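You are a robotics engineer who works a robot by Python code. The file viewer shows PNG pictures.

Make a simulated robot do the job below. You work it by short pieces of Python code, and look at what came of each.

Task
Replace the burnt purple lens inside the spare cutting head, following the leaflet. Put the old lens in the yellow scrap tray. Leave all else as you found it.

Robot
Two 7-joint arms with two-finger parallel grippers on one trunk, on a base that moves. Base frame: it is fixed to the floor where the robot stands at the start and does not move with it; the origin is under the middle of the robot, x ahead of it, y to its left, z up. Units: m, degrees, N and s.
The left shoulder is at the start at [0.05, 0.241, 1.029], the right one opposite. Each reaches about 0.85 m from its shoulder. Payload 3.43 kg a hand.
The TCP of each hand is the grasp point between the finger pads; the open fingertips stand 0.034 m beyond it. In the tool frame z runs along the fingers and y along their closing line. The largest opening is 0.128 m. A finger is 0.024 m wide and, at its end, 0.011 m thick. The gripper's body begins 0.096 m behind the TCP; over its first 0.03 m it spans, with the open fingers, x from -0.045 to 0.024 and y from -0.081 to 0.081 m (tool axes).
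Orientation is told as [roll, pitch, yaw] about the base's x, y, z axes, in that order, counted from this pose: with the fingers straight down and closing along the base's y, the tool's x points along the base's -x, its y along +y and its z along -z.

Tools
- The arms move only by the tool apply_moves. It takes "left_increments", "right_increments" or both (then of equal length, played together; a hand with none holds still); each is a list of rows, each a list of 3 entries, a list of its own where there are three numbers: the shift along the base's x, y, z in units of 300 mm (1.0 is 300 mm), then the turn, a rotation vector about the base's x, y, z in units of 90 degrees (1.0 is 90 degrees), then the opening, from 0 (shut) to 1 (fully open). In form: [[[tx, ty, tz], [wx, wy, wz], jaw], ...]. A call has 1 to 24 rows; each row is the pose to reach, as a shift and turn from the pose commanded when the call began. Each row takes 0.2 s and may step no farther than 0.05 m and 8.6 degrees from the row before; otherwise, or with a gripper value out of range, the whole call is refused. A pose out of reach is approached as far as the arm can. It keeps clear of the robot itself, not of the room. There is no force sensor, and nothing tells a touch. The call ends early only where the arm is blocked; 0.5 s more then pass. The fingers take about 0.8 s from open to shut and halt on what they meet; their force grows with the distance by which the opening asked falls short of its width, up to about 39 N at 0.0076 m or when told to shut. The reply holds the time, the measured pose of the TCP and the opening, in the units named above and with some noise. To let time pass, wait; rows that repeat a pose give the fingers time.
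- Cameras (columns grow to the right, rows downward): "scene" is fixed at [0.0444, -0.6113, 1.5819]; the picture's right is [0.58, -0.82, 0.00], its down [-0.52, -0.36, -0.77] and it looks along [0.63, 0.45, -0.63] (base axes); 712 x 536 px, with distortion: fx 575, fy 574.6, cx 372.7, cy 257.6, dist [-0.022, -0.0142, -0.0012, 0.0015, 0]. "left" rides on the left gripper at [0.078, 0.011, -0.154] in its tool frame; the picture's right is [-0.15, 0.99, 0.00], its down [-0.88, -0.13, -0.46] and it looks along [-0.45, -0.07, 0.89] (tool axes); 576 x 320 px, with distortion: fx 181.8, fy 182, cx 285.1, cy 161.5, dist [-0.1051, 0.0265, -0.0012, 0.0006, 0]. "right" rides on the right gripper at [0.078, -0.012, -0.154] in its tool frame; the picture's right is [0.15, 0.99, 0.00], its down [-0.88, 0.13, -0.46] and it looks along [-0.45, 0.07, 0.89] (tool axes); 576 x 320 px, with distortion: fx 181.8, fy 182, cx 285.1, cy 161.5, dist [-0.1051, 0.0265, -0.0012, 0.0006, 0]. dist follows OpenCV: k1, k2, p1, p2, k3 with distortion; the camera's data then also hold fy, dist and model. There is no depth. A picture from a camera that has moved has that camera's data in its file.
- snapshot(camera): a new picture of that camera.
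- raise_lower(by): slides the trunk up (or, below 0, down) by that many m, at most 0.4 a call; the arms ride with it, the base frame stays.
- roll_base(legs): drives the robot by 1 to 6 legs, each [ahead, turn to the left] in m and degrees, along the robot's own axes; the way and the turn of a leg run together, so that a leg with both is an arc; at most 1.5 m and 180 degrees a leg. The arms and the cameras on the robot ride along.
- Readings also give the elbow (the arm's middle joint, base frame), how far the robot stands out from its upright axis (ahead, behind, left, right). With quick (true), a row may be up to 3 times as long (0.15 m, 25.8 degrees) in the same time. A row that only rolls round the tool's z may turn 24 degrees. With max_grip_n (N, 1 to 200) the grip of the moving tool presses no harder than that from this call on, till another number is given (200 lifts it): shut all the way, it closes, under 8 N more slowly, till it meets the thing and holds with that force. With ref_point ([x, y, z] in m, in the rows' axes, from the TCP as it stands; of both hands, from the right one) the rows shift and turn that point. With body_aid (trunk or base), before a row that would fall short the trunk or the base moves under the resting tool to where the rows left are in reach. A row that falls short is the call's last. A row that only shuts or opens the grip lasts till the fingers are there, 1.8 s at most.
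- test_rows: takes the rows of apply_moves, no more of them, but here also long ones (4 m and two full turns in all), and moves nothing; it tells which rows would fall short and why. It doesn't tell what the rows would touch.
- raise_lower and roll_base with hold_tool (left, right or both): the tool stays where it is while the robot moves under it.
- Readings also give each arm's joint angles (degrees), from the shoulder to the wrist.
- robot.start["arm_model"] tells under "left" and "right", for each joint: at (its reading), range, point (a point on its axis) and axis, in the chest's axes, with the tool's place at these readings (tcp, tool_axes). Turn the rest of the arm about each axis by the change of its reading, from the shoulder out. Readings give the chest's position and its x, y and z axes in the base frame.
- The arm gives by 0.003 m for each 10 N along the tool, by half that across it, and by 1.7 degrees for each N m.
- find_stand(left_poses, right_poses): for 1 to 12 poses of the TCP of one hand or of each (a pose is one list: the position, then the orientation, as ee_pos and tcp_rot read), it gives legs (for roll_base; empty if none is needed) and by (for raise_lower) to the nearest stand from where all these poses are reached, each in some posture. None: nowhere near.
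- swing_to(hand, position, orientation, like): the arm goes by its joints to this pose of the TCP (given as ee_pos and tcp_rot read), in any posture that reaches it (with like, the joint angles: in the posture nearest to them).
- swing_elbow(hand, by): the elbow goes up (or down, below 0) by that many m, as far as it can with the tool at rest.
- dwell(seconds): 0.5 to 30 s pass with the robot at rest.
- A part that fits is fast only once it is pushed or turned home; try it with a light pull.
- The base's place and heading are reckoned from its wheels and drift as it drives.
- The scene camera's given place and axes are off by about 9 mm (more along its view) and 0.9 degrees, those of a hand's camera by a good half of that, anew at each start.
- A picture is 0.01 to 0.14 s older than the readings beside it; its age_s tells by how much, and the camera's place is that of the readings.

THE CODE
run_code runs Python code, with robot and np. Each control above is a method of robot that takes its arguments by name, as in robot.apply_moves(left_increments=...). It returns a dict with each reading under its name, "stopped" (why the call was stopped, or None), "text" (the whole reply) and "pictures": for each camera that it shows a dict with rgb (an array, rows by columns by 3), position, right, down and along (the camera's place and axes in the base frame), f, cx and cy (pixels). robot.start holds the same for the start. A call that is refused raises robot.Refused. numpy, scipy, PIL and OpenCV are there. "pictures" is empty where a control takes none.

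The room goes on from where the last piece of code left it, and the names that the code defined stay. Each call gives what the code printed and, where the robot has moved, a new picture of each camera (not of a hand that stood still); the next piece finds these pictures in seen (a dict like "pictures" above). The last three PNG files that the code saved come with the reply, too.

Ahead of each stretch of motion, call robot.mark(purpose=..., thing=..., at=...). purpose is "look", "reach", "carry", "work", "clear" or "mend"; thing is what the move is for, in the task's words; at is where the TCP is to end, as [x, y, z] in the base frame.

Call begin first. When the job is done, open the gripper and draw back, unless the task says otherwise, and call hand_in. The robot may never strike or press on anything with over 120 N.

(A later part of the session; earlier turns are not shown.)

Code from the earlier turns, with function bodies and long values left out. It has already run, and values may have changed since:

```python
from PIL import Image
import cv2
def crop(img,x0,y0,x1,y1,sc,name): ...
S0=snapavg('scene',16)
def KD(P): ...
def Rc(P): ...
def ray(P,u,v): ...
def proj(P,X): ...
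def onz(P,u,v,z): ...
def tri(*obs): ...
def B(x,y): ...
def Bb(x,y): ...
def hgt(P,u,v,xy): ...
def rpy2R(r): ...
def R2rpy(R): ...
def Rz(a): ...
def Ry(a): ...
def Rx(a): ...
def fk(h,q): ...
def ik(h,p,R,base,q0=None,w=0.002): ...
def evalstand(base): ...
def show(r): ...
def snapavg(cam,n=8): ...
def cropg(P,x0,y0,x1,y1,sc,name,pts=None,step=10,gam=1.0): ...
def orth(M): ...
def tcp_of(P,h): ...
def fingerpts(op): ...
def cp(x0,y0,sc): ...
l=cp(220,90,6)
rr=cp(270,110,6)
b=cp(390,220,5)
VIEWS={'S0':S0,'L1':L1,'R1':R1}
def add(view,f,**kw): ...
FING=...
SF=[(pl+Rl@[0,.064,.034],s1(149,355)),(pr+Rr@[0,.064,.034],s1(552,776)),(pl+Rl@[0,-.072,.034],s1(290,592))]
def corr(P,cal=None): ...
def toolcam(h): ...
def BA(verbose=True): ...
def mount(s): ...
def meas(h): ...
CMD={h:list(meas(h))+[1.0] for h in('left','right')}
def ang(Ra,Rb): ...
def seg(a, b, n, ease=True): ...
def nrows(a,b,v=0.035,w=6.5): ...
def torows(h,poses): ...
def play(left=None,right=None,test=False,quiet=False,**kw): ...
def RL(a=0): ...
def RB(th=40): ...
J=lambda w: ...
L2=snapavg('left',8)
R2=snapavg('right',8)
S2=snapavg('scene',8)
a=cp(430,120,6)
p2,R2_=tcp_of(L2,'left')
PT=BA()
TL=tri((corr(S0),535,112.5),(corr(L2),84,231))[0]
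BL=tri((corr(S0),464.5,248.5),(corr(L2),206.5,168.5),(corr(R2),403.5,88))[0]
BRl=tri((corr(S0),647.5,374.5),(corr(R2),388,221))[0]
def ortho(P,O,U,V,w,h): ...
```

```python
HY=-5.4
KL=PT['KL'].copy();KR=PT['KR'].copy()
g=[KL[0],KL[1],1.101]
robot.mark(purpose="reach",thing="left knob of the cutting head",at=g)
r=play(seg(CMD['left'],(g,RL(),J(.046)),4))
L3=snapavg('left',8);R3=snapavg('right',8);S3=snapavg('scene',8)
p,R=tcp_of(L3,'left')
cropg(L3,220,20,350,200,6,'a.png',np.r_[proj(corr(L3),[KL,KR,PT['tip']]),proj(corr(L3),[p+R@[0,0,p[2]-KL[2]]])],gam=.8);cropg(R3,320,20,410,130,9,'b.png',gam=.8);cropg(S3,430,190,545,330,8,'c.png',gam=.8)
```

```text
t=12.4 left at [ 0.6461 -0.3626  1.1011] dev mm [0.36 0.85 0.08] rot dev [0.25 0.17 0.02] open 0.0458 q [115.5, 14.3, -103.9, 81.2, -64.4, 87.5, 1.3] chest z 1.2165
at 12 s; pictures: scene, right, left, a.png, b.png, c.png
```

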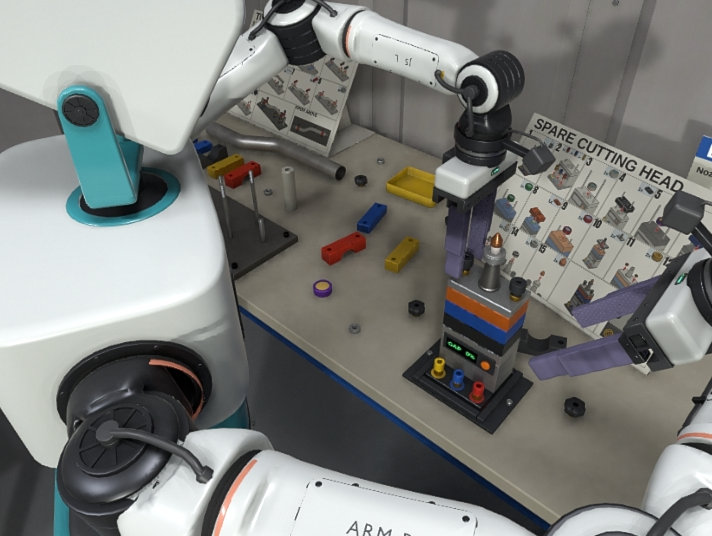

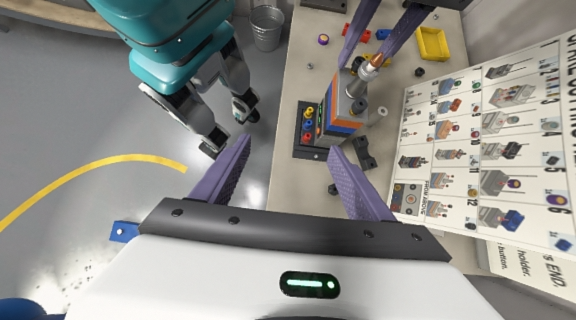

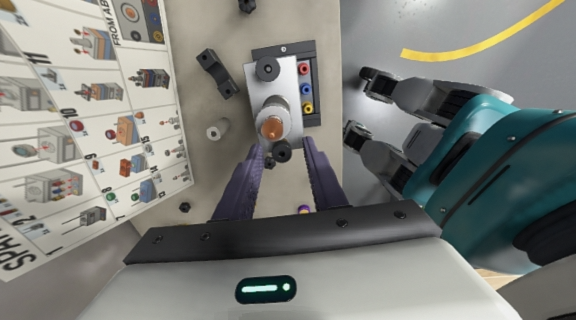

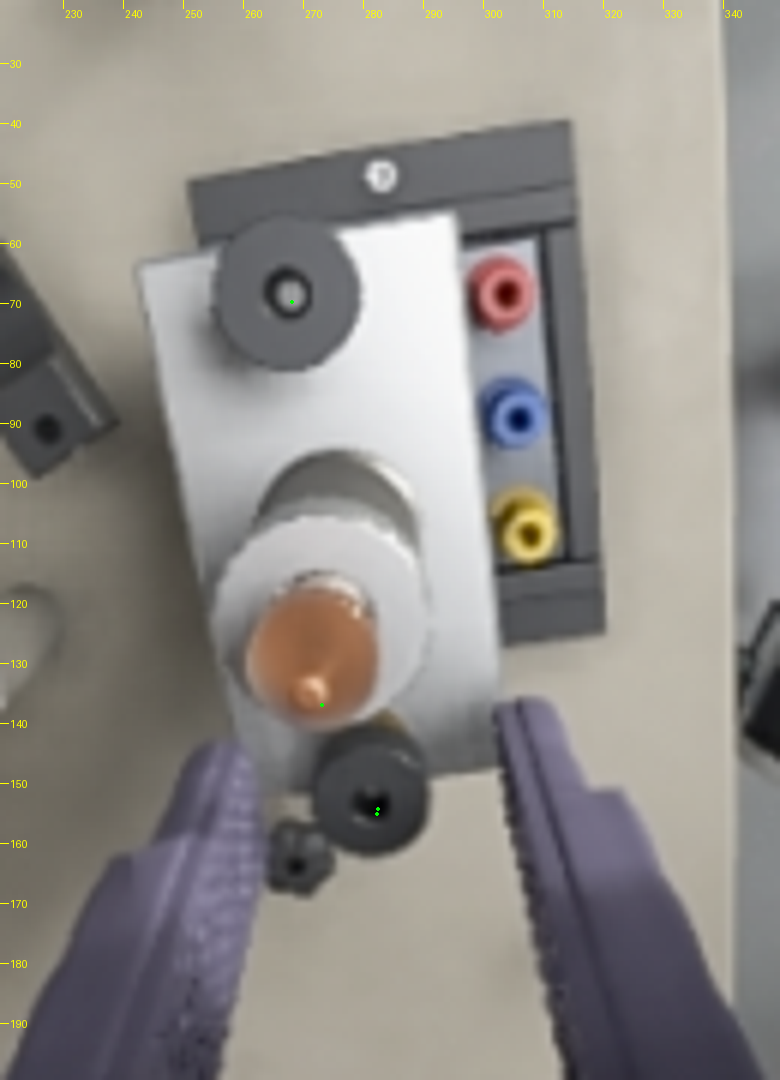

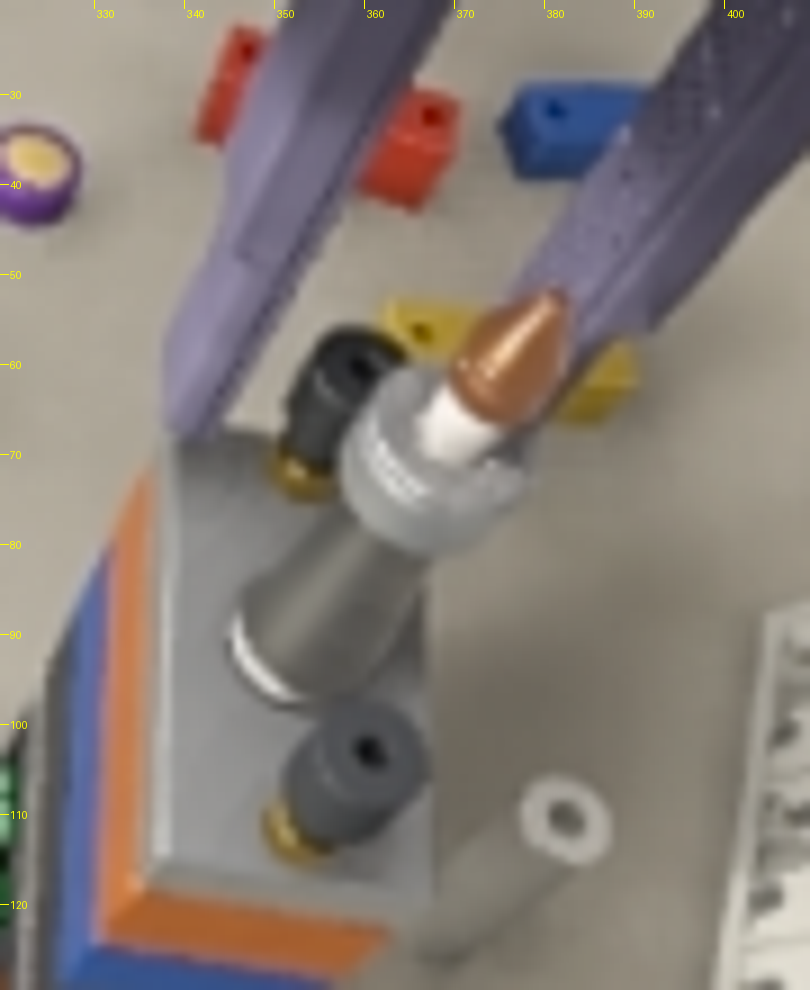

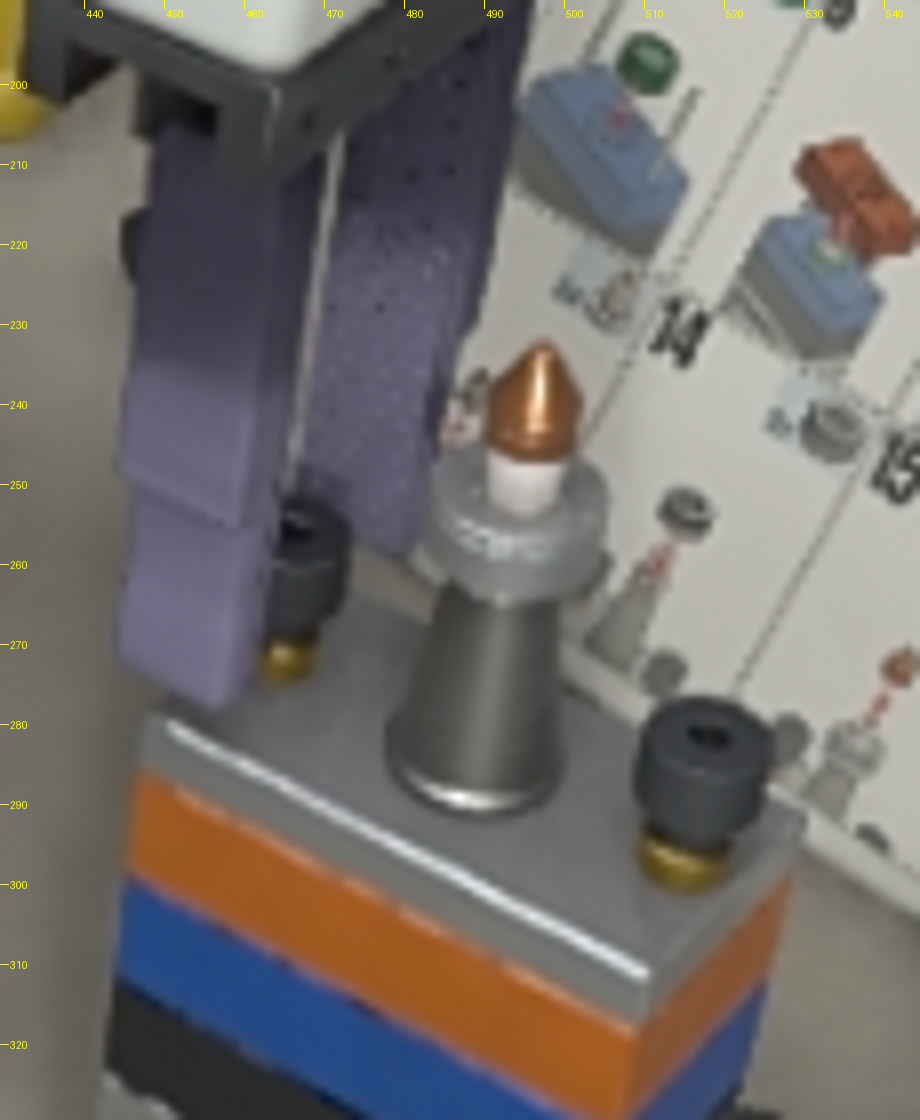

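```python
VIEWS.update(L3=L3)
a=cp(220,20,6);add('L3',a,bBR=(188,181),bFR=(570,120),bFL=(605,633),boltR=(381,176),cr=(506,293),cb=(519,418),cy=(531,533),KR=(288,292),KL=(371,803),tBR=(135,263),tFR=(456,211),sad1=(48,429),knobA=(296,866),tip=(310,694))
PT=BA();KL=PT['KL'].copy();KR=PT['KR'].copy();print(KL,KR)
print(onz(corr(L3),*a(371,803),1.081),onz(corr(L3),*a(288,292),1.081))
g=np.array([KL[0]+.0003,KL[1]-.0008,1.101])
robot.mark(purpose="work",thing="left knob of the cutting head",at=list(g+[0,0,.005]))
r=play([(g,RL(),0.0)],max_grip_n=25)
r=play([(g,RL(),0.0)]*2)
L4=snapavg('left',6);S4=snapavg('scene',8)
r=play(seg(CMD['left'],(g+[0,0,.005],RL(),0),3))
L5=snapavg('left',6);S5=snapavg('scene',8)
def side(Ps,box,sc,name,gam=.8):
    x0,y0,x1,y1=box;ims=[]
    for P in Ps:
        cropg(P,x0,y0,x1,y1,sc,'/tmp/t.png',gam=gam);ims.append(np.array(Image.open('/tmp/t.png')))
    Image.fromarray(np.hstack(ims)).save(name)
side([L4,L5],(235,40,325,180),7,'a.png');side([S4,S5],(435,225,535,330),7,'b.png')
```

```text
cost 36.487213072608064 {'scene': array([ 0.0099, -0.0048, -0.0042,  0.0088,  0.0027, -0.0015]), 'left': array([ 0.0032, -0.0011, -0.0032,  0.0025,  0.0021,  0.0006]), 'right': array([-0.0021, -0.0012, -0.0029,  0.0035, -0.0101,  0.0014])}
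L2 KR [-0.3913 -1.0693]
L2 tBR [-0.875  -1.0713]
L2 tFR [-0.4132 -0.9474]
R2 tFL [ 0.6832 -0.0709]
R2 tFR [-0.1585 -0.6993]
left fing [-0.7553  0.2205]
left fing [-0.0449 -0.3333]
left fing [ 0.2362 -0.1403]
right fing [-0.5816  0.9106]
right fing [-0.5883  0.5768]
S fing [ 1.2628 -0.1113]
S fing [ 0.4878 -1.5289]
S fing [ 0.1624 -1.4216]
S fing [-0.991  -0.7547]
[ 0.6461 -0.3633  1.081 ] [ 0.6379 -0.4464  1.0806]
[ 0.6464 -0.3637  1.081 ] [ 0.6379 -0.4465  1.081 ]
t=13.9 left at [ 0.6461 -0.3638  1.1007] dev mm [-0.34  0.26 -0.3 ] rot dev [-0.01 -0.06  0.07] open 0.021 q [115.5, 14.3, -103.9, 81.2, -64.7, 87.3, 1.4] chest z 1.2165
t=14.4 left at [ 0.646  -0.3638  1.1007] dev mm [-0.36  0.24 -0.31] rot dev [-0.02 -0.05  0.07] open 0.021 q [115.5, 14.3, -103.9, 81.2, -64.7, 87.3, 1.4] chest z 1.2165
t=15.2 left at [ 0.646  -0.3638  1.1007] dev mm [-0.4   0.29 -5.28] rot dev [-0.   -0.05  0.08] open 0.021 q [115.6, 14.4, -103.8, 81.5, -64.7, 87.3, 1.6] chest z 1.2169
at 15 s; pictures: scene, left, a.png, t.png, b.png
```

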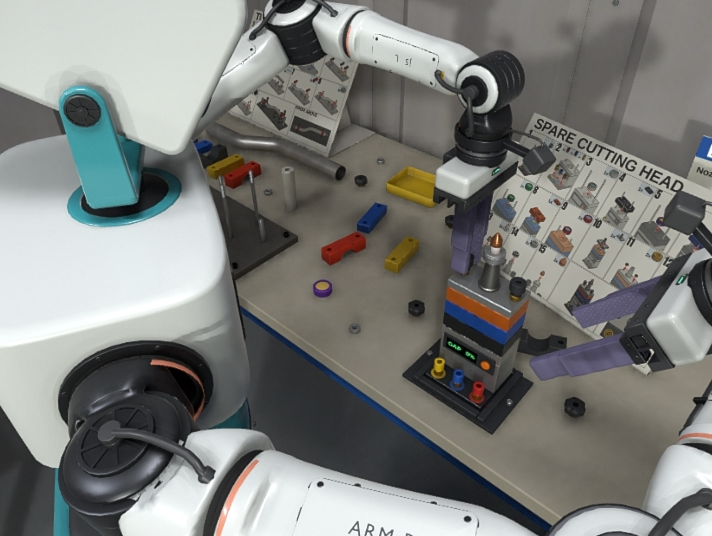

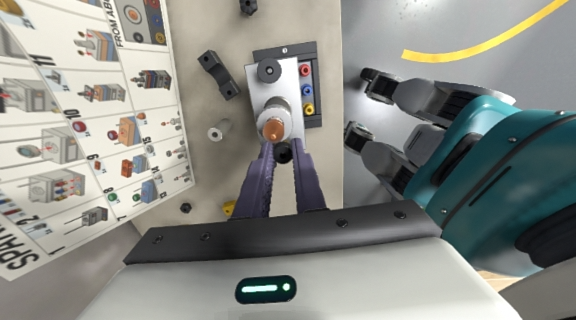

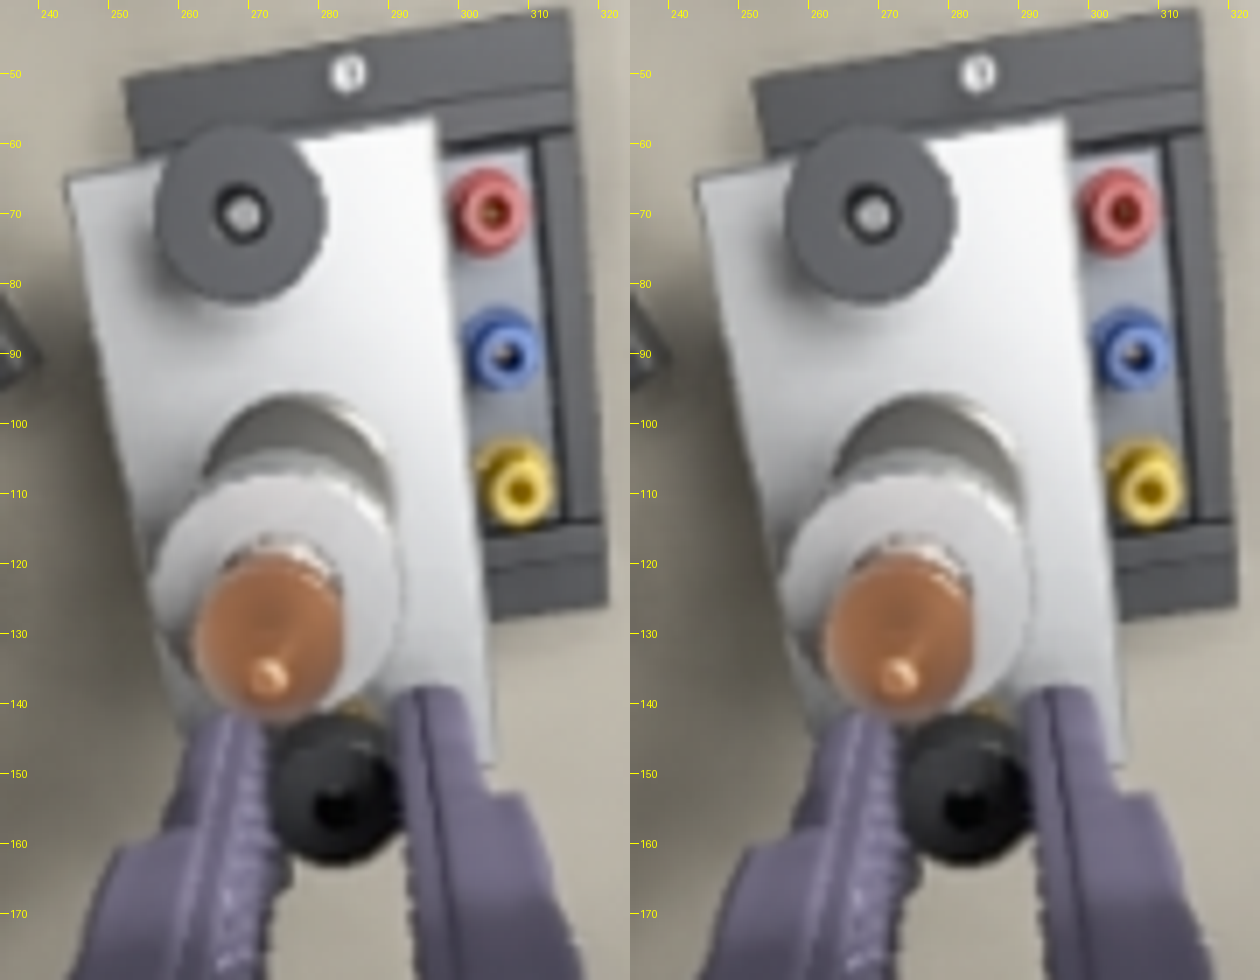

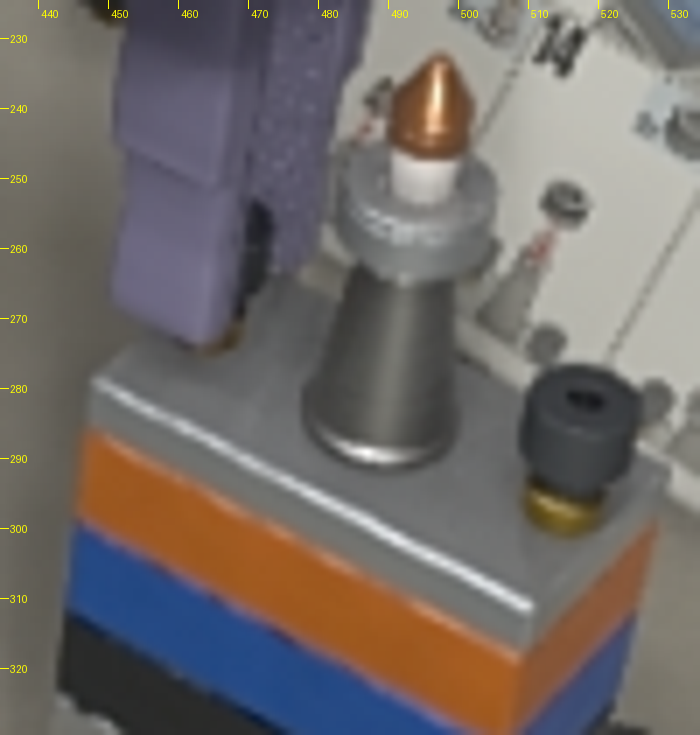

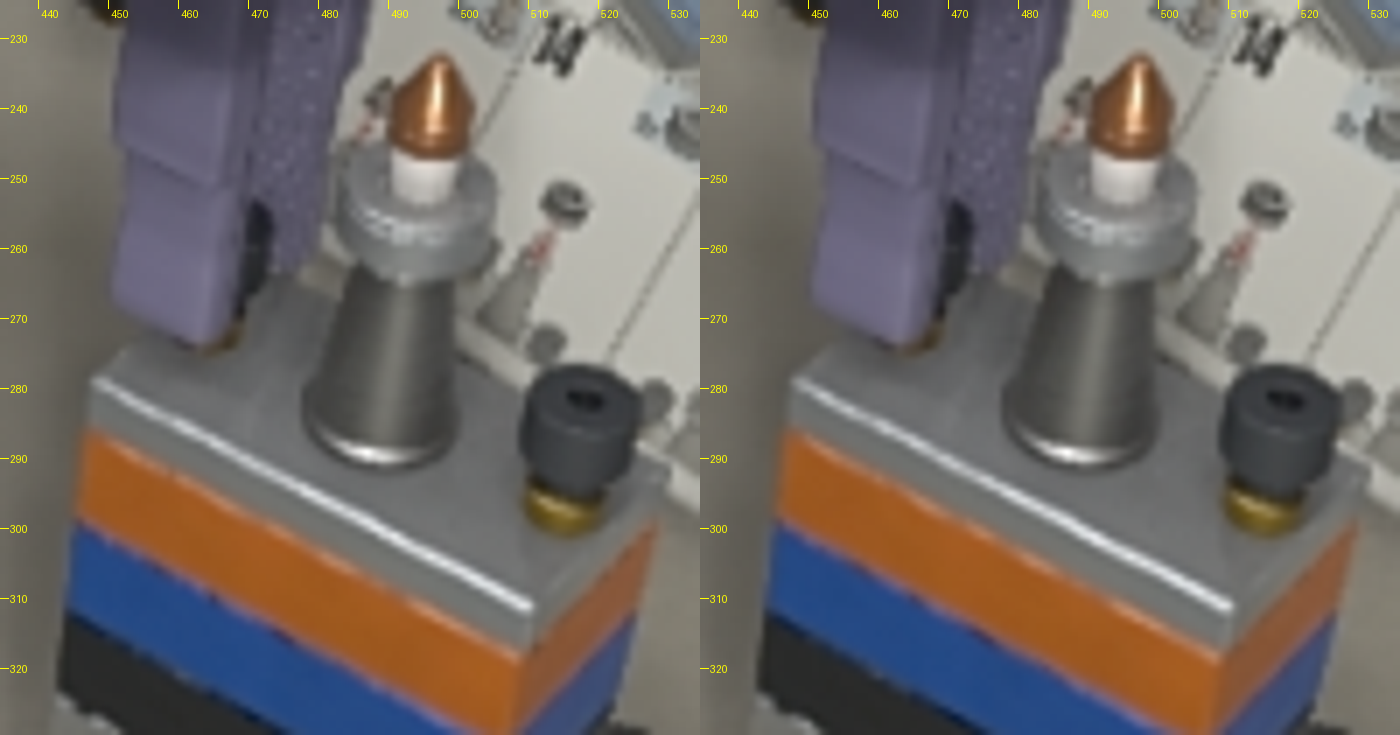

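```python
def side(Ps,box,sc,name,gam=.8):
    x0,y0,x1,y1=box;ims=[]
    for P in Ps:
        cropg(P,x0,y0,x1,y1,sc,name,gam=gam);ims.append(np.array(Image.open(name)))
    Image.fromarray(np.hstack(ims)).save(name)
robot.mark(purpose="work",thing="left knob of the cutting head",at=list(g+[0,0,.003]))
r=play(seg(CMD['left'],(g+[0,0,.003],RL(38),0),6))
L6=snapavg('left',6);S6=snapavg('scene',8);R6=snapavg('right',6)
side([L5,L6],(225,40,335,180),6,'a.png');side([S5,S6],(435,225,535,330),7,'b.png');side([R3,R6],(320,20,410,130),7,'c.png')
```

```text
t=16.8 left at [ 0.6463 -0.3638  1.1039] dev mm [-0.1   0.31 -0.12] rot dev [ 0.17  0.1  -0.01] open 0.0206 q [118.8, 13.2, -108.7, 80.9, -60.3, 84.5, 37.6] chest z 1.2184
at 17 s; pictures: scene, left, a.png, b.png, c.png
```

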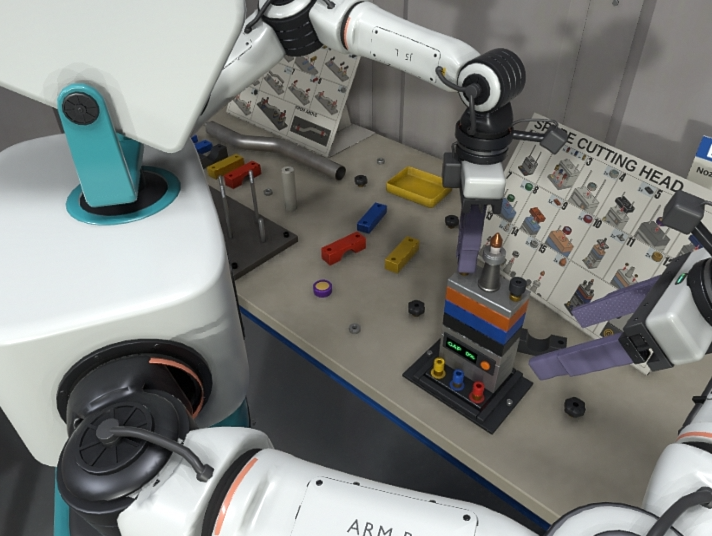

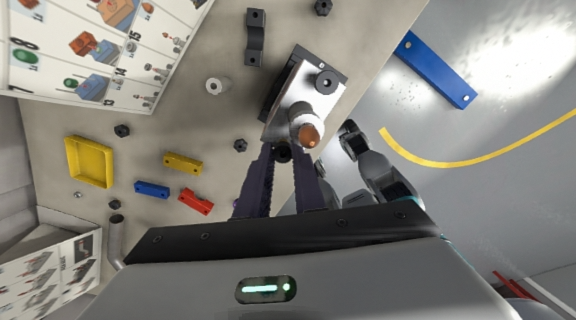

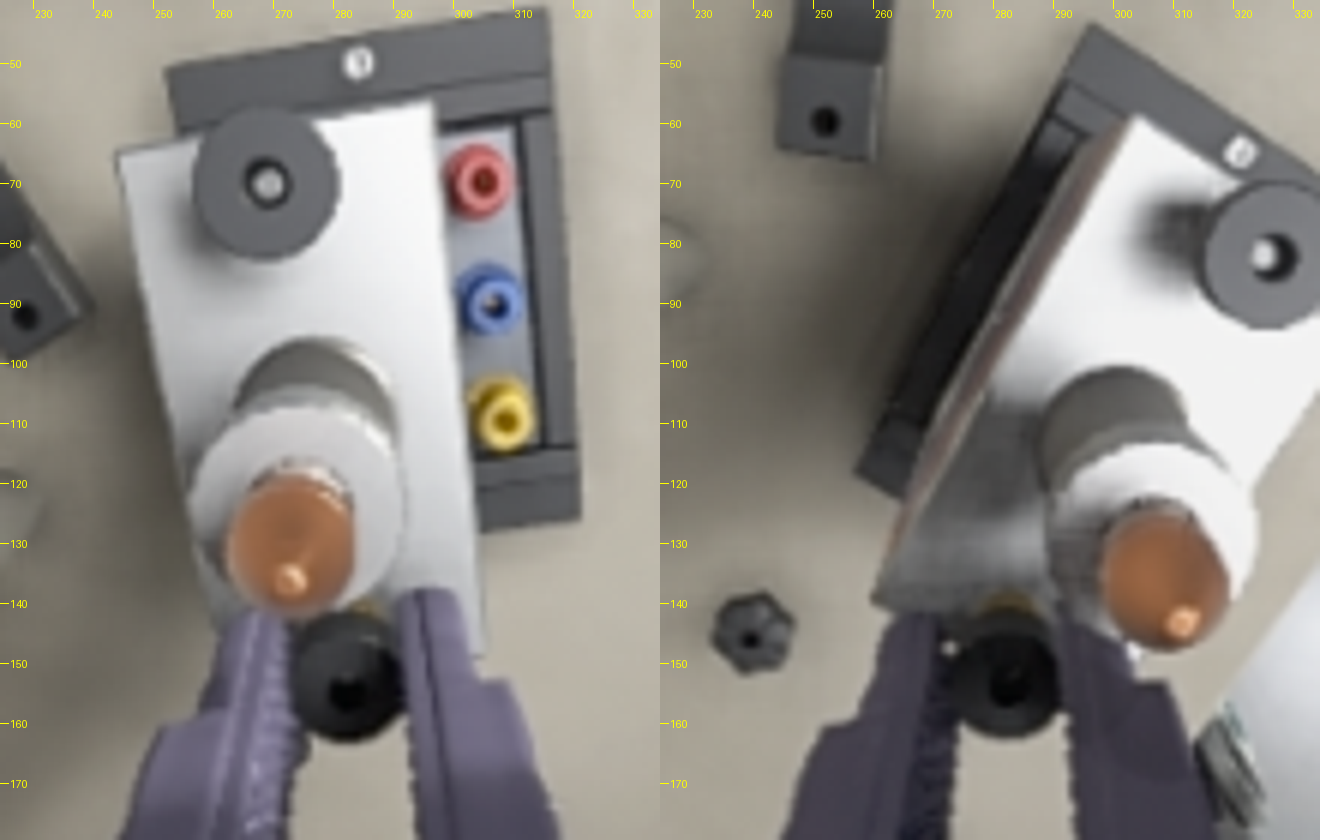

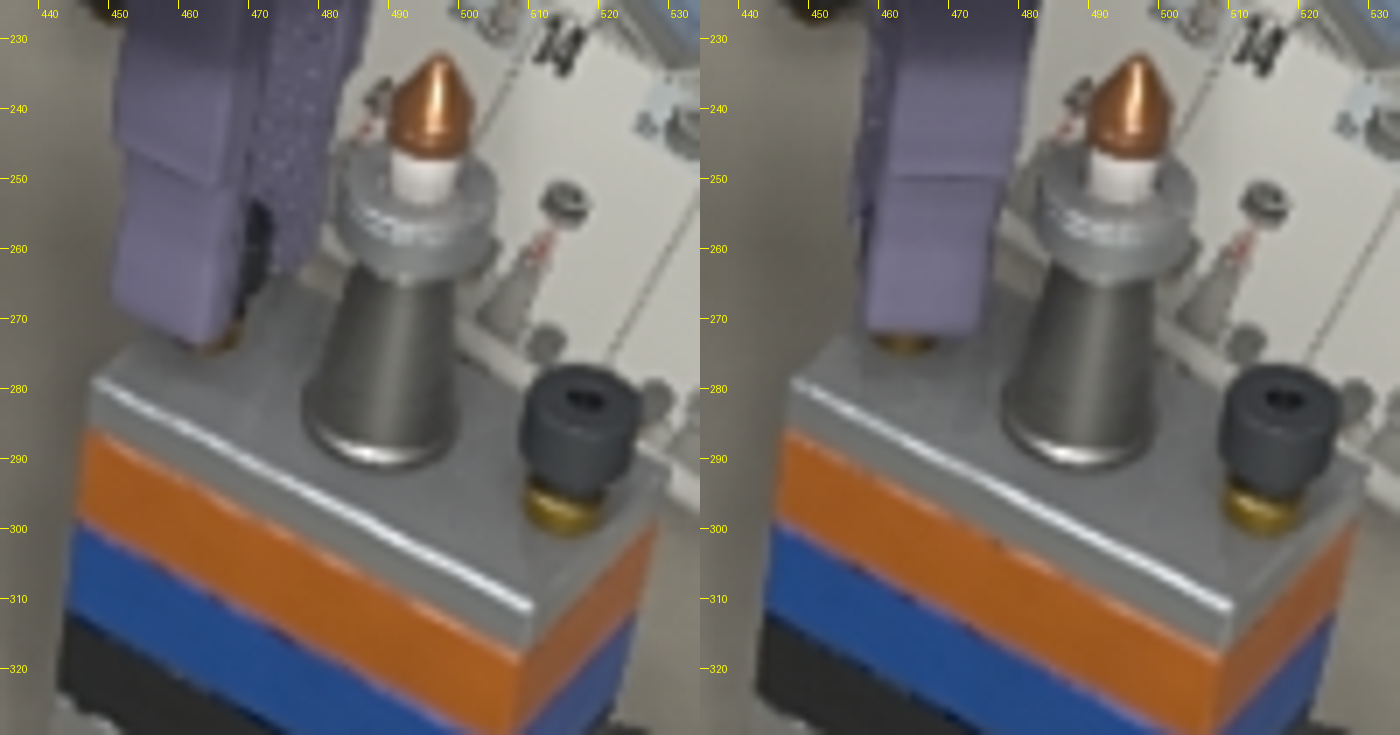

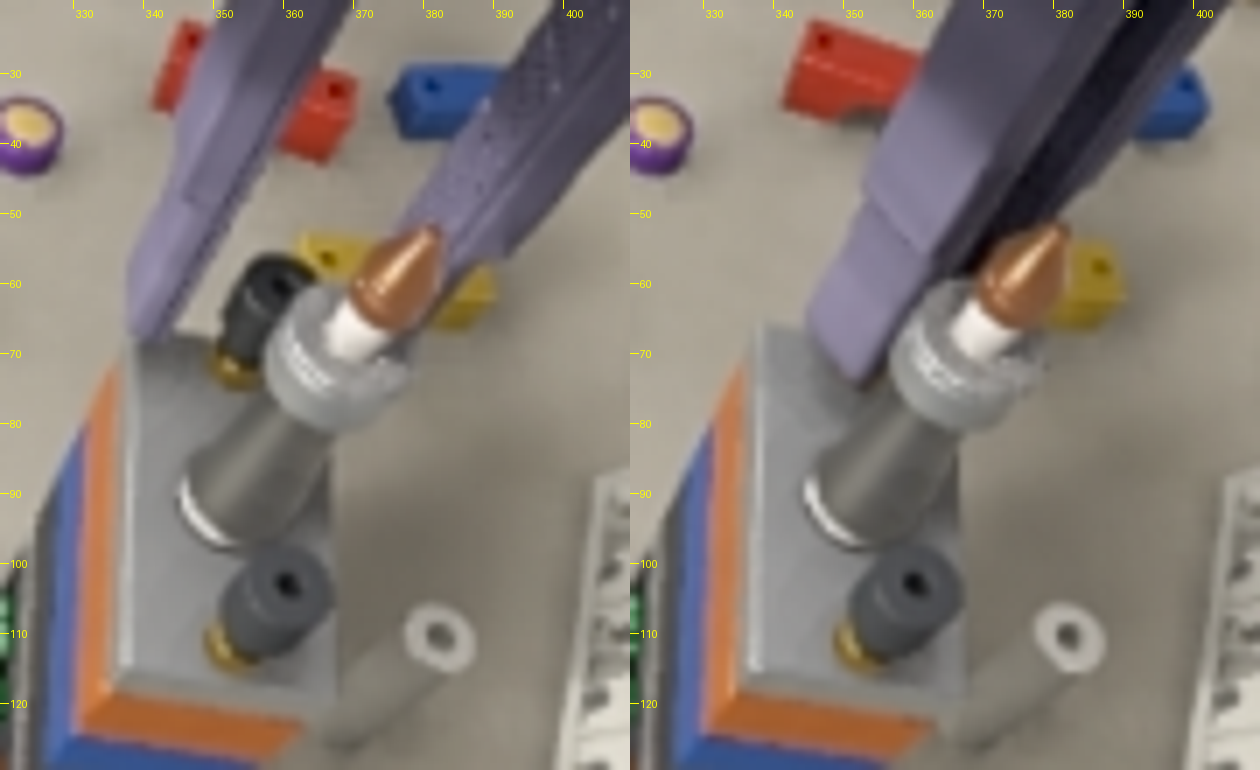

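```python
side([L4,L5,L6],(265,132,300,170),14,'a.png',gam=.45)
for P in (L4,L5,L6):
    print(np.round(P['rgbf'][136:167,281:284].mean((1,2))).astype(int))
for P in (L4,L5,L6):
    print(np.round((P['rgbf'][136:146,281:285,0]-P['rgbf'][136:146,281:285,2]).mean(1)).astype(int))
for dz in (0,.003):
    p,R=tcp_of(L5,'left');print(proj(corr(L5),[[.6462,-.3637+.011,1.081-dz],[.6462,-.3637,1.081-dz],[.6462,-.3637-.011,1.066-dz],[.6462,-.3637-.007,1.050-dz]]))
```

```text
[ 99 109 123 138 128  81  39  38  40  45  46  44  43  42  41  39  39  21
   2   1   2   2   8  14  14  12   6  38 128 155 151]
[ 97 108 123 138 121  80  38  37  39  44  46  43  42  41  40  39  40  21
   3   2   2   2   7  14  14  12   6  38 128 154 150]
[ 69  58  51  44  41  23  20  23  24  17  11  10  10  10   8   6   8   6
   3   3   1   7  30  31  33  29  40 115 160 159 158]
[32 24 18 16 17 15  7  1 -1 -2]
[32 24 18 16 16 14  7  1 -1 -2]
[ 0  3 12 20 21 13  5  1  0 -1]
[[284.2347 163.4073]
 [281.7622 154.5171]
 [279.5442 140.1416]
 [280.725  138.5419]]
[[284.2424 162.15  ]
 [281.804  153.3499]
 [279.6138 139.2138]
 [280.7752 137.7011]]
at 17 s; pictures: a.png
```

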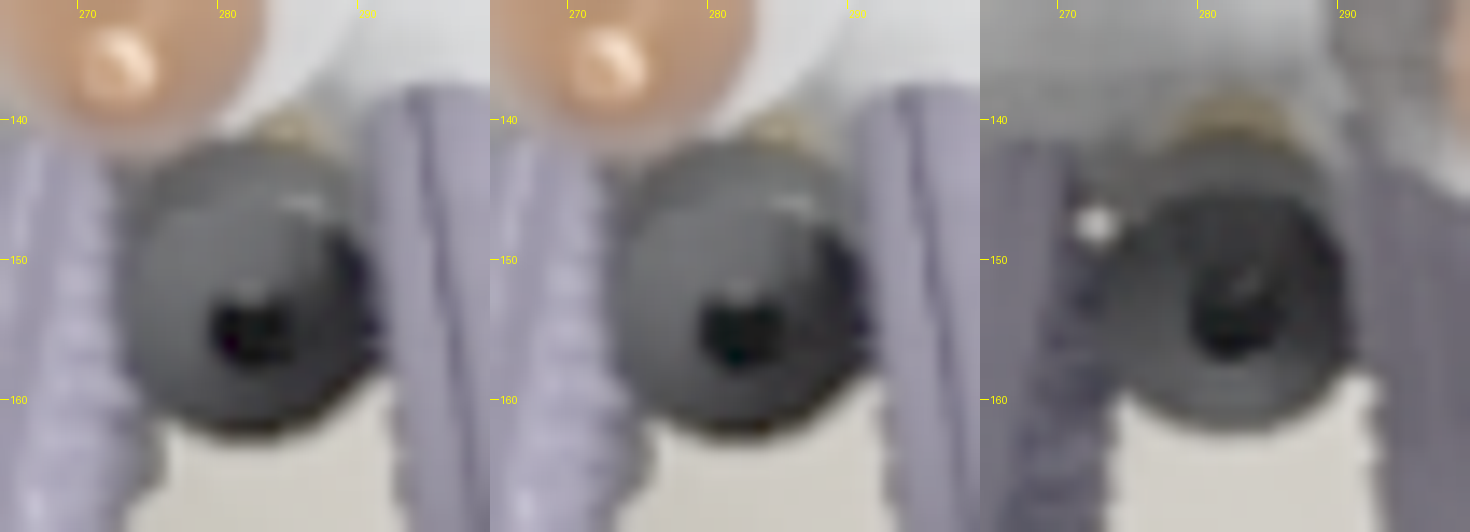

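```python
robot.mark(purpose="work",thing="left knob of the cutting head",at=list(g+[0,0,.008]))
r=play(seg(CMD['left'],(g+[0,0,.008],RL(38),0),2))
L7=snapavg('left',6);S7=snapavg('scene',8)
side([L6,L7],(265,132,300,170),14,'a.png',gam=.45);side([S6,S7],(435,225,535,330),7,'b.png')
for P in (L6,L7):
    print(np.round(P['rgbf'][134:167,281:284].mean((1,2))).astype(int))
```

```text
t=17.6 left at [ 0.6461 -0.3633  1.1032] dev mm [-0.29  0.82 -5.83] rot dev [0.26 0.23 0.05] open 0.0206 q [118.9, 13.0, -108.6, 80.6, -60.2, 84.7, 37.5] chest z 1.2186
[ 92  81  69  58  51  44  41  23  20  23  24  17  11  10  10  10   8   6
   8   6   3   3   1   7  30  31  33  29  40 115 160 159 158]
[ 95  83  72  62  55  45  42  23  21  24  24  19  12  11  10  10   9   7
   7   5   2   2   2  10  31  32  34  30  40 116 161 161 159]
at 18 s; pictures: scene, a.png, b.png
```

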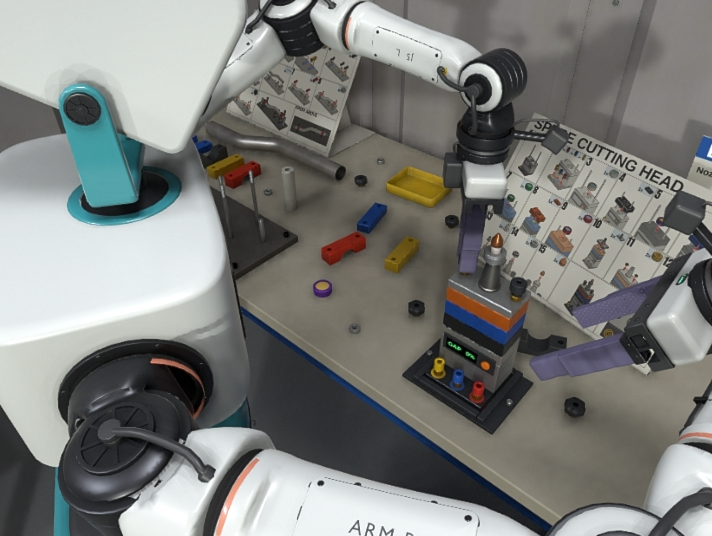

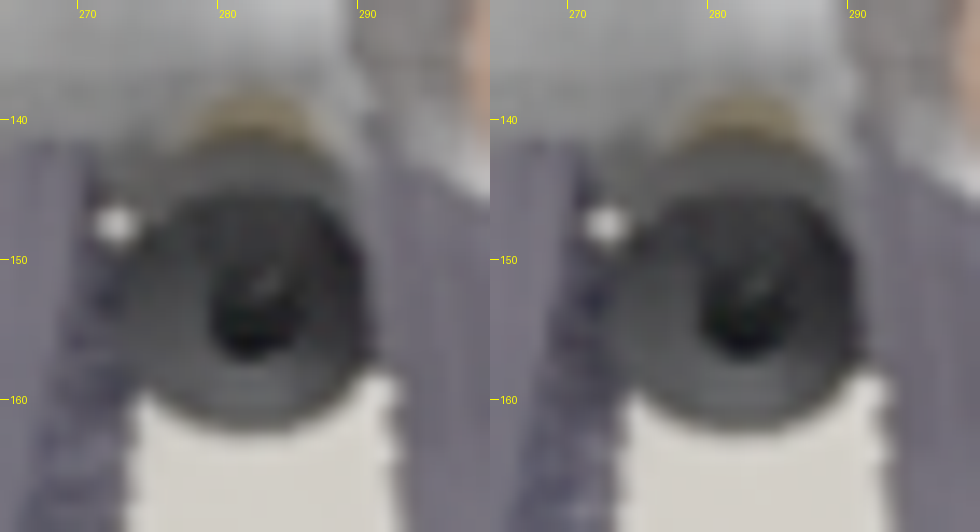

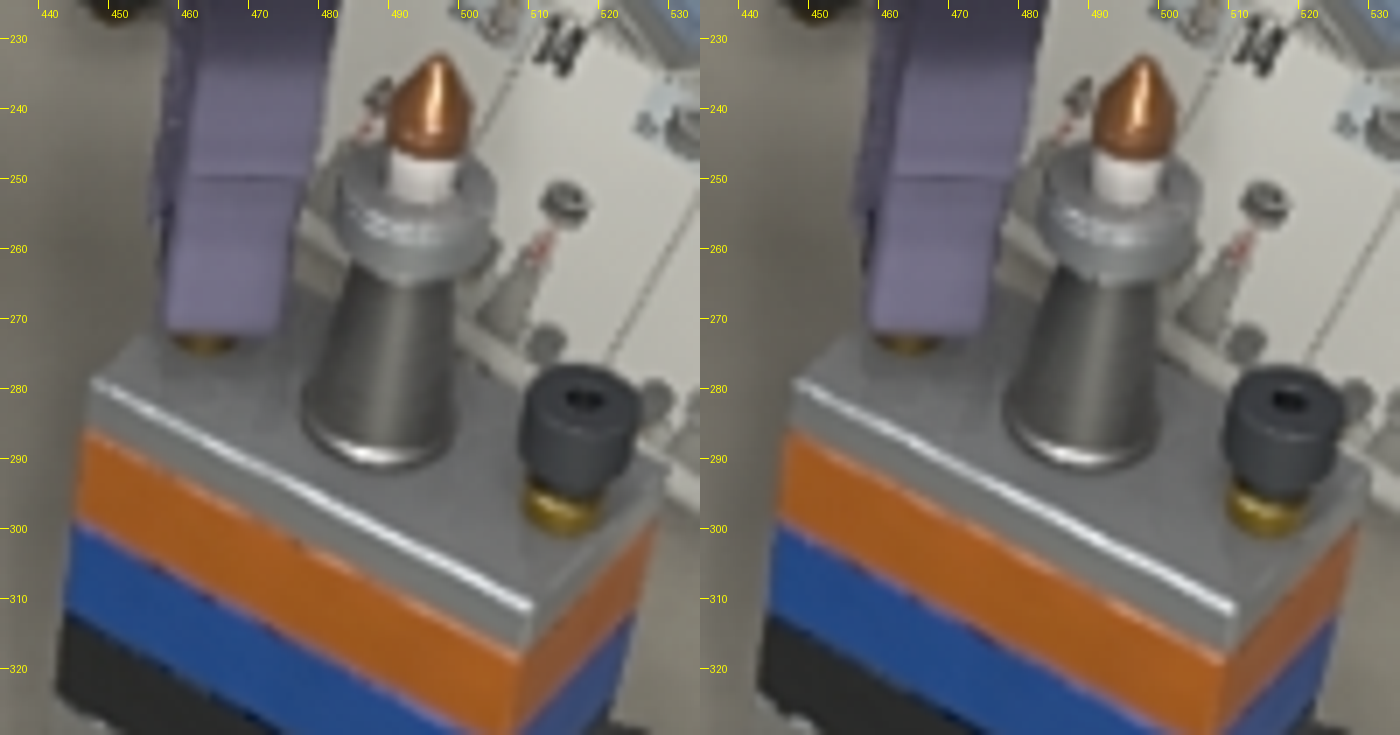

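```python
def shift(A,Bq,box):
    x0,y0,x1,y1=box
    a=A['rgbf'].mean(2).astype(np.float32);b_=Bq['rgbf'].mean(2).astype(np.float32)
    w=np.array([[1,0,x0],[0,1,y0]],np.float32)
    try:
        cc,w=cv2.findTransformECC(a[y0:y1,x0:x1],b_,w,cv2.MOTION_TRANSLATION,(3,100,1e-5),None,1)
        return np.round(w[:,2]-[x0,y0],2),round(cc,3)
    except Exception as e: return None
BOX=dict(nozzle=(487,232,506,250),knobR=(507,275,529,302),topFL=(444,278,460,305),disp=(444,336,475,360),btn=(478,358,494,372),cy=(431,356,446,380),cr=(469,380,487,403),nest=(480,415,505,437),starknob=(562,395,587,420))
for nm,(A,Bq) in dict(s3_4=(S3,S4),s4_5=(S4,S5),s5_6=(S5,S6),s6_7=(S6,S7),s3_7=(S3,S7)).items():
    print(nm,{k:tuple(shift(A,Bq,bx)[0]) for k,bx in BOX.items()})
print('gripper 4-5',shift(S4,S5,(440,160,500,200)),'6-7',shift(S6,S7,(445,155,505,200)), 'chest 4-5',shift(S4,S5,(50,330,200,400)),'chest 6-7',shift(S6,S7,(50,330,200,400)))
print('left cam 4-5',shift(L4,L5,(240,50,320,110)),'6-7 head',shift(L6,L7,(300,60,340,110)),'6-7 table',shift(L6,L7,(200,40,270,100)))
```

```text
s3_4 {'nozzle': (np.float64(-0.04), np.float64(-0.0)), 'knobR': (np.float64(-0.01), np.float64(0.0)), 'topFL': (np.float64(-1.72), np.float64(-1.16)), 'disp': (np.float64(0.0), np.float64(-0.03)), 'btn': (np.float64(-0.01), np.float64(-0.01)), 'cy': (np.float64(0.02), np.float64(0.02)), 'cr': (np.float64(-0.01), np.float64(-0.01)), 'nest': (np.float64(0.0), np.float64(-0.0)), 'starknob': (np.float64(0.0), np.float64(-0.0))}
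s4_5 {'nozzle': (np.float64(-0.01), np.float64(-0.01)), 'knobR': (np.float64(-0.02), np.float64(-0.02)), 'topFL': (np.float64(-0.02), np.float64(0.04)), 'disp': (np.float64(-0.03), np.float64(-0.01)), 'btn': (np.float64(-0.01), np.float64(-0.01)), 'cy': (np.float64(-0.01), np.float64(0.01)), 'cr': (np.float64(-0.01), np.float64(0.01)), 'nest': (np.float64(0.0), np.float64(-0.0)), 'starknob': (np.float64(0.01), np.float64(0.01))}
s5_6 {'nozzle': (np.float64(-0.2), np.float64(0.01)), 'knobR': (np.float64(-0.1), np.float64(-0.04)), 'topFL': (np.float64(-0.29), np.float64(-0.08)), 'disp': (np.float64(-0.22), np.float64(0.09)), 'btn': (np.float64(-0.06), np.float64(0.05)), 'cy': (np.float64(-0.21), np.float64(0.19)), 'cr': (np.float64(-0.03), np.float64(0.07)), 'nest': (np.float64(-0.01), np.float64(0.0)), 'starknob': (np.float64(-0.0), np.float64(-0.03))}
s6_7 {'nozzle': (np.float64(0.67), np.float64(0.21)), 'knobR': (np.float64(0.45), np.float64(0.22)), 'topFL': (np.float64(0.38), np.float64(0.1)), 'disp': (np.float64(0.22), np.float64(-0.03)), 'btn': (np.float64(0.14), np.float64(0.03)), 'cy': (np.float64(0.11), np.float64(-0.13)), 'cr': (np.float64(0.05), np.float64(0.03)), 'nest': (np.float64(0.01), np.float64(-0.01)), 'starknob': (np.float64(-0.01), np.float64(0.01))}
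s3_7 {'nozzle': (np.float64(0.48), np.float64(0.22)), 'knobR': (np.float64(0.34), np.float64(0.19)), 'topFL': (np.float64(-1.24), np.float64(-0.8)), 'disp': (np.float64(0.01), np.float64(0.04)), 'btn': (np.float64(0.06), np.float64(0.09)), 'cy': (np.float64(-0.09), np.float64(0.08)), 'cr': (np.float64(0.02), np.float64(0.07)), 'nest': (np.float64(0.01), np.float64(-0.01)), 'starknob': (np.float64(-0.0), np.float64(-0.01))}
gripper 4-5 (array([-0.01, -0.01]), 1.0) 6-7 (array([1.32, 0.11]), 0.997) chest 4-5 (array([1.39, 0.13]), 0.999) chest 6-7 (array([1.31, 0.34]), 0.999)
left cam 4-5 (array([-0.01,  0.02]), 1.0) 6-7 head (array([-0.04, -0.02]), 0.999) 6-7 table (array([-0.12,  0.13]), 0.998)
at 18 s; pictures: none, as the robot has not moved
```

```python
robot.mark(purpose="work",thing="left knob of the cutting head",at=list(g))
t=[(g+[0,0,.002],RL(38),0.0),(g+[0,0,.002],RL(38),J(.030))]
r=play(t+[t[-1]],max_grip_n=200)
r=play(seg(CMD['left'],(g+[0,0,-.001],RL(-38),J(.030)),11))
print(r['text'])
L8=snapavg('left',8);S8=snapavg('scene',16)
print({k:tuple(map(float,shift(S2,S8,bx)[0])) for k,bx in BOX.items()})
side([S2,S8],(435,225,535,330),7,'b.png');side([L3,L8],(260,125,305,175),12,'a.png',gam=.6)
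```

```text
t=18.8 left at [ 0.6458 -0.3636  1.1037] dev mm [-0.64  0.5   0.72] rot dev [0.25 0.18 0.02] open 0.0301 q [118.8, 13.2, -108.6, 80.7, -60.3, 84.7, 37.4] chest z 1.2181
t=21.4 left at [ 0.6456 -0.3635  1.1002] dev mm [-0.8   0.55  0.21] rot dev [ 0.01 -0.18 -0.28] open 0.0301 q [112.5, 14.9, -99.7, 81.5, -68.3, 89.8, -35.7] chest z 1.2179
t: 21.4
left_ee_pos: [0.6459, -0.3628, 1.1029]
left_tcp_rot: [-0.2, -0.2, 46.2]
left_opening: 0.0301
left_joint angles: [112.5, 14.9, -99.7, 81.5, -68.3, 89.8, -35.7]
left_elbow: [0.6669, -0.0631, 1.3316]
right_ee_pos: [0.5193, -0.5594, 1.1492]
right_tcp_rot: [-0.2, 39.8, -95.8]
right_opening: 0.09
right_joint angles: [100.1, 44.1, -85.5, 70.4, -46.3, 100.8, -81.9]
right_elbow: [0.2176, -0.6576, 1.2602]
left joints allow a turn about the tool's z of: [140.0, -230.0]
trunk travel left (down, up): [-0.389, 0.012]
robot x, y, heading: [0.2278, -0.1284, -33.6]
stands out: [0.606, 0.28, 0.366, 0.504]
chest position: [0.2253, -0.1319, 1.2179]
chest axes: [[0.8342, -0.5514, 0.0], [0.5514, 0.8342, 0.0], [0.0, 0.0, 1.0]]
{'nozzle': (-0.34, -0.02), 'knobR': (-0.14, -0.03), 'topFL': (-0.0, 0.18), 'disp': (-0.19, 0.05), 'btn': (-0.09, 0.02), 'cy': (-0.16, 0.17), 'cr': (-0.06, 0.03), 'nest': (0.03, -0.02), 'starknob': (-0.02, 0.02)}
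at 21 s; pictures: scene, left, b.png, a.png
```

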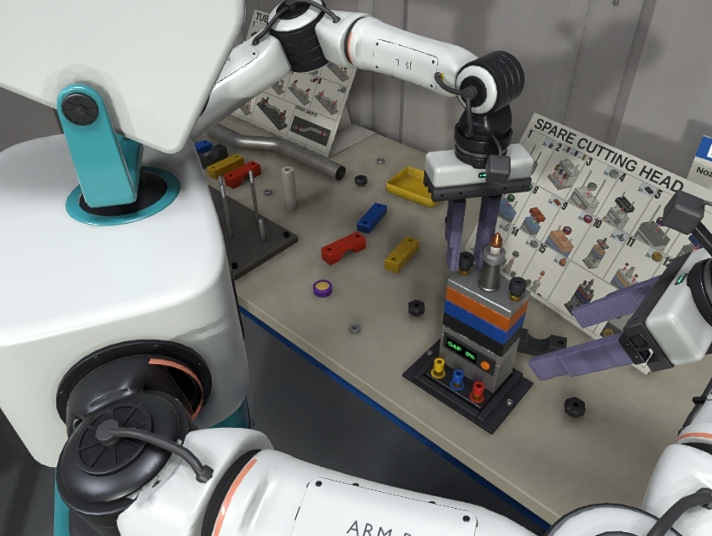

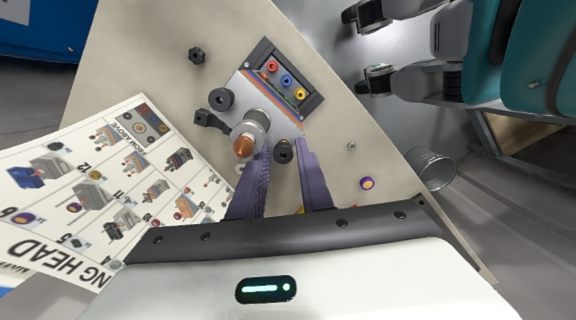

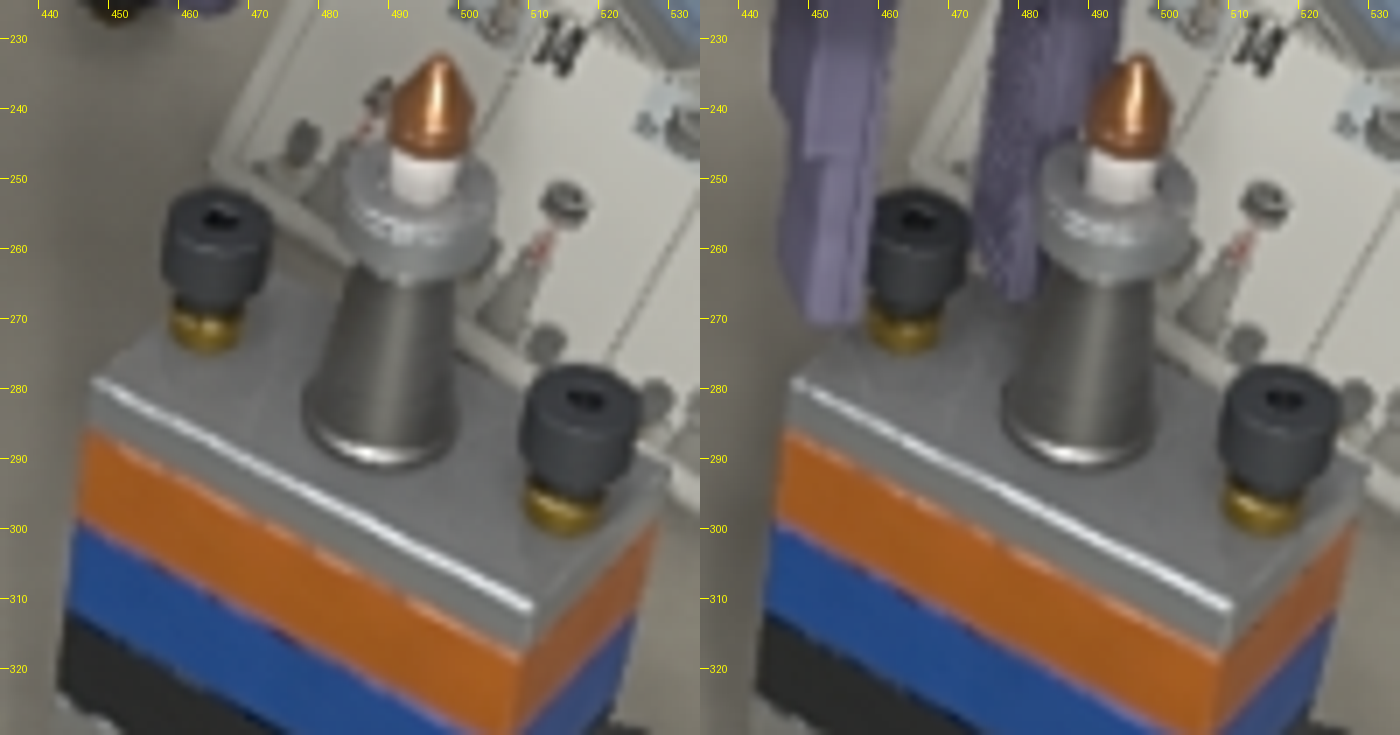

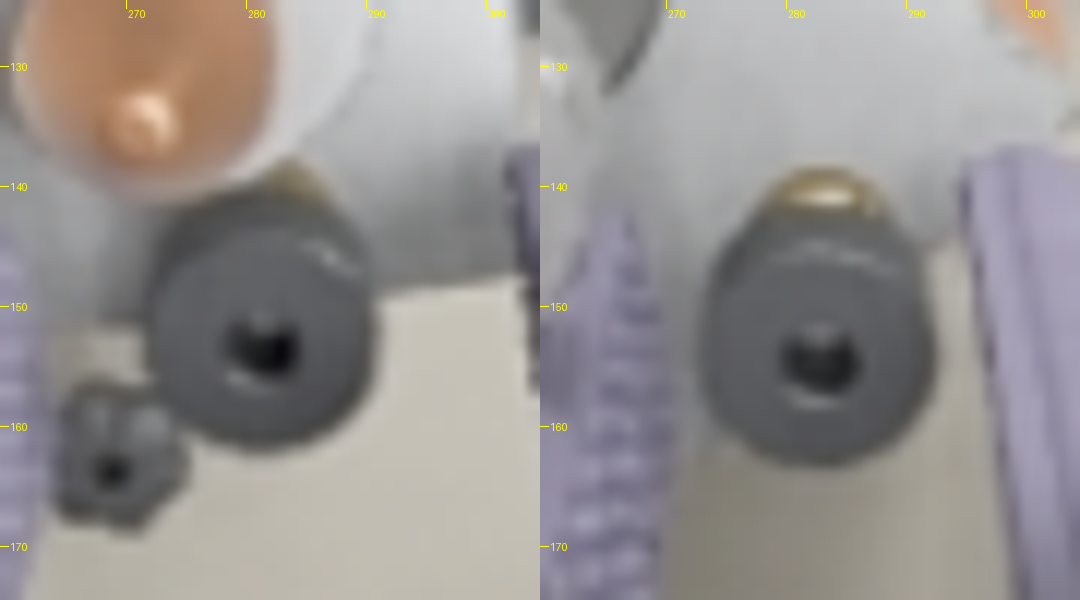

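```python
g=np.array([CMD['left'][0][0],CMD['left'][0][1],1.100])
robot.mark(purpose="work",thing="left knob of the cutting head",at=list(g))
r=play([(g,RL(-38),0.0)]);print(r['left_tcp_rot'])
S9=snapavg('scene',8);L9=snapavg('left',6)
r=play(seg(CMD['left'],(g,RL(-23),0.0),3));print(r['left_tcp_rot'])
S10=snapavg('scene',8);L10=snapavg('left',6)
for A in (S9,S10): print({k:tuple(map(float,shift(S8,A,bx)[0])) for k,bx in BOX.items()})
side([S9,S10],(435,225,535,330),7,'b.png');side([L9,L10],(260,125,305,175),12,'a.png',gam=.5)
```

```text
t=22.1 left at [ 0.6455 -0.3628  1.1011] dev mm [-0.85  1.26  1.14] rot dev [-0.22 -0.29  0.01] open 0.0208 q [112.6, 15.0, -99.8, 81.7, -68.3, 89.7, -35.1] chest z 1.2179
[-0.3, -0.3, 46.5]
t=23.0 left at [ 0.6454 -0.3624  1.1003] dev mm [-0.98  1.72  0.34] rot dev [-0.03 -0.33 -0.21] open 0.0208 q [114.2, 14.6, -102.2, 81.6, -66.4, 88.2, -21.1] chest z 1.218
[-0.3, -0.2, 61.3]
{'nozzle': (-0.09, 0.15), 'knobR': (-0.08, -0.04), 'topFL': (-0.08, -0.06), 'disp': (-0.09, 0.02), 'btn': (-0.02, -0.02), 'cy': (-0.1, 0.02), 'cr': (-0.03, -0.04), 'nest': (0.0, -0.0), 'starknob': (0.0, -0.0)}
{'nozzle': (-0.05, 0.2), 'knobR': (-0.09, -0.05), 'topFL': (-0.06, -0.05), 'disp': (-0.07, -0.01), 'btn': (-0.01, -0.02), 'cy': (-0.09, 0.03), 'cr': (-0.06, -0.03), 'nest': (-0.01, -0.0), 'starknob': (0.0, 0.0)}
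at 23 s; pictures: scene, left, b.png, a.png
```

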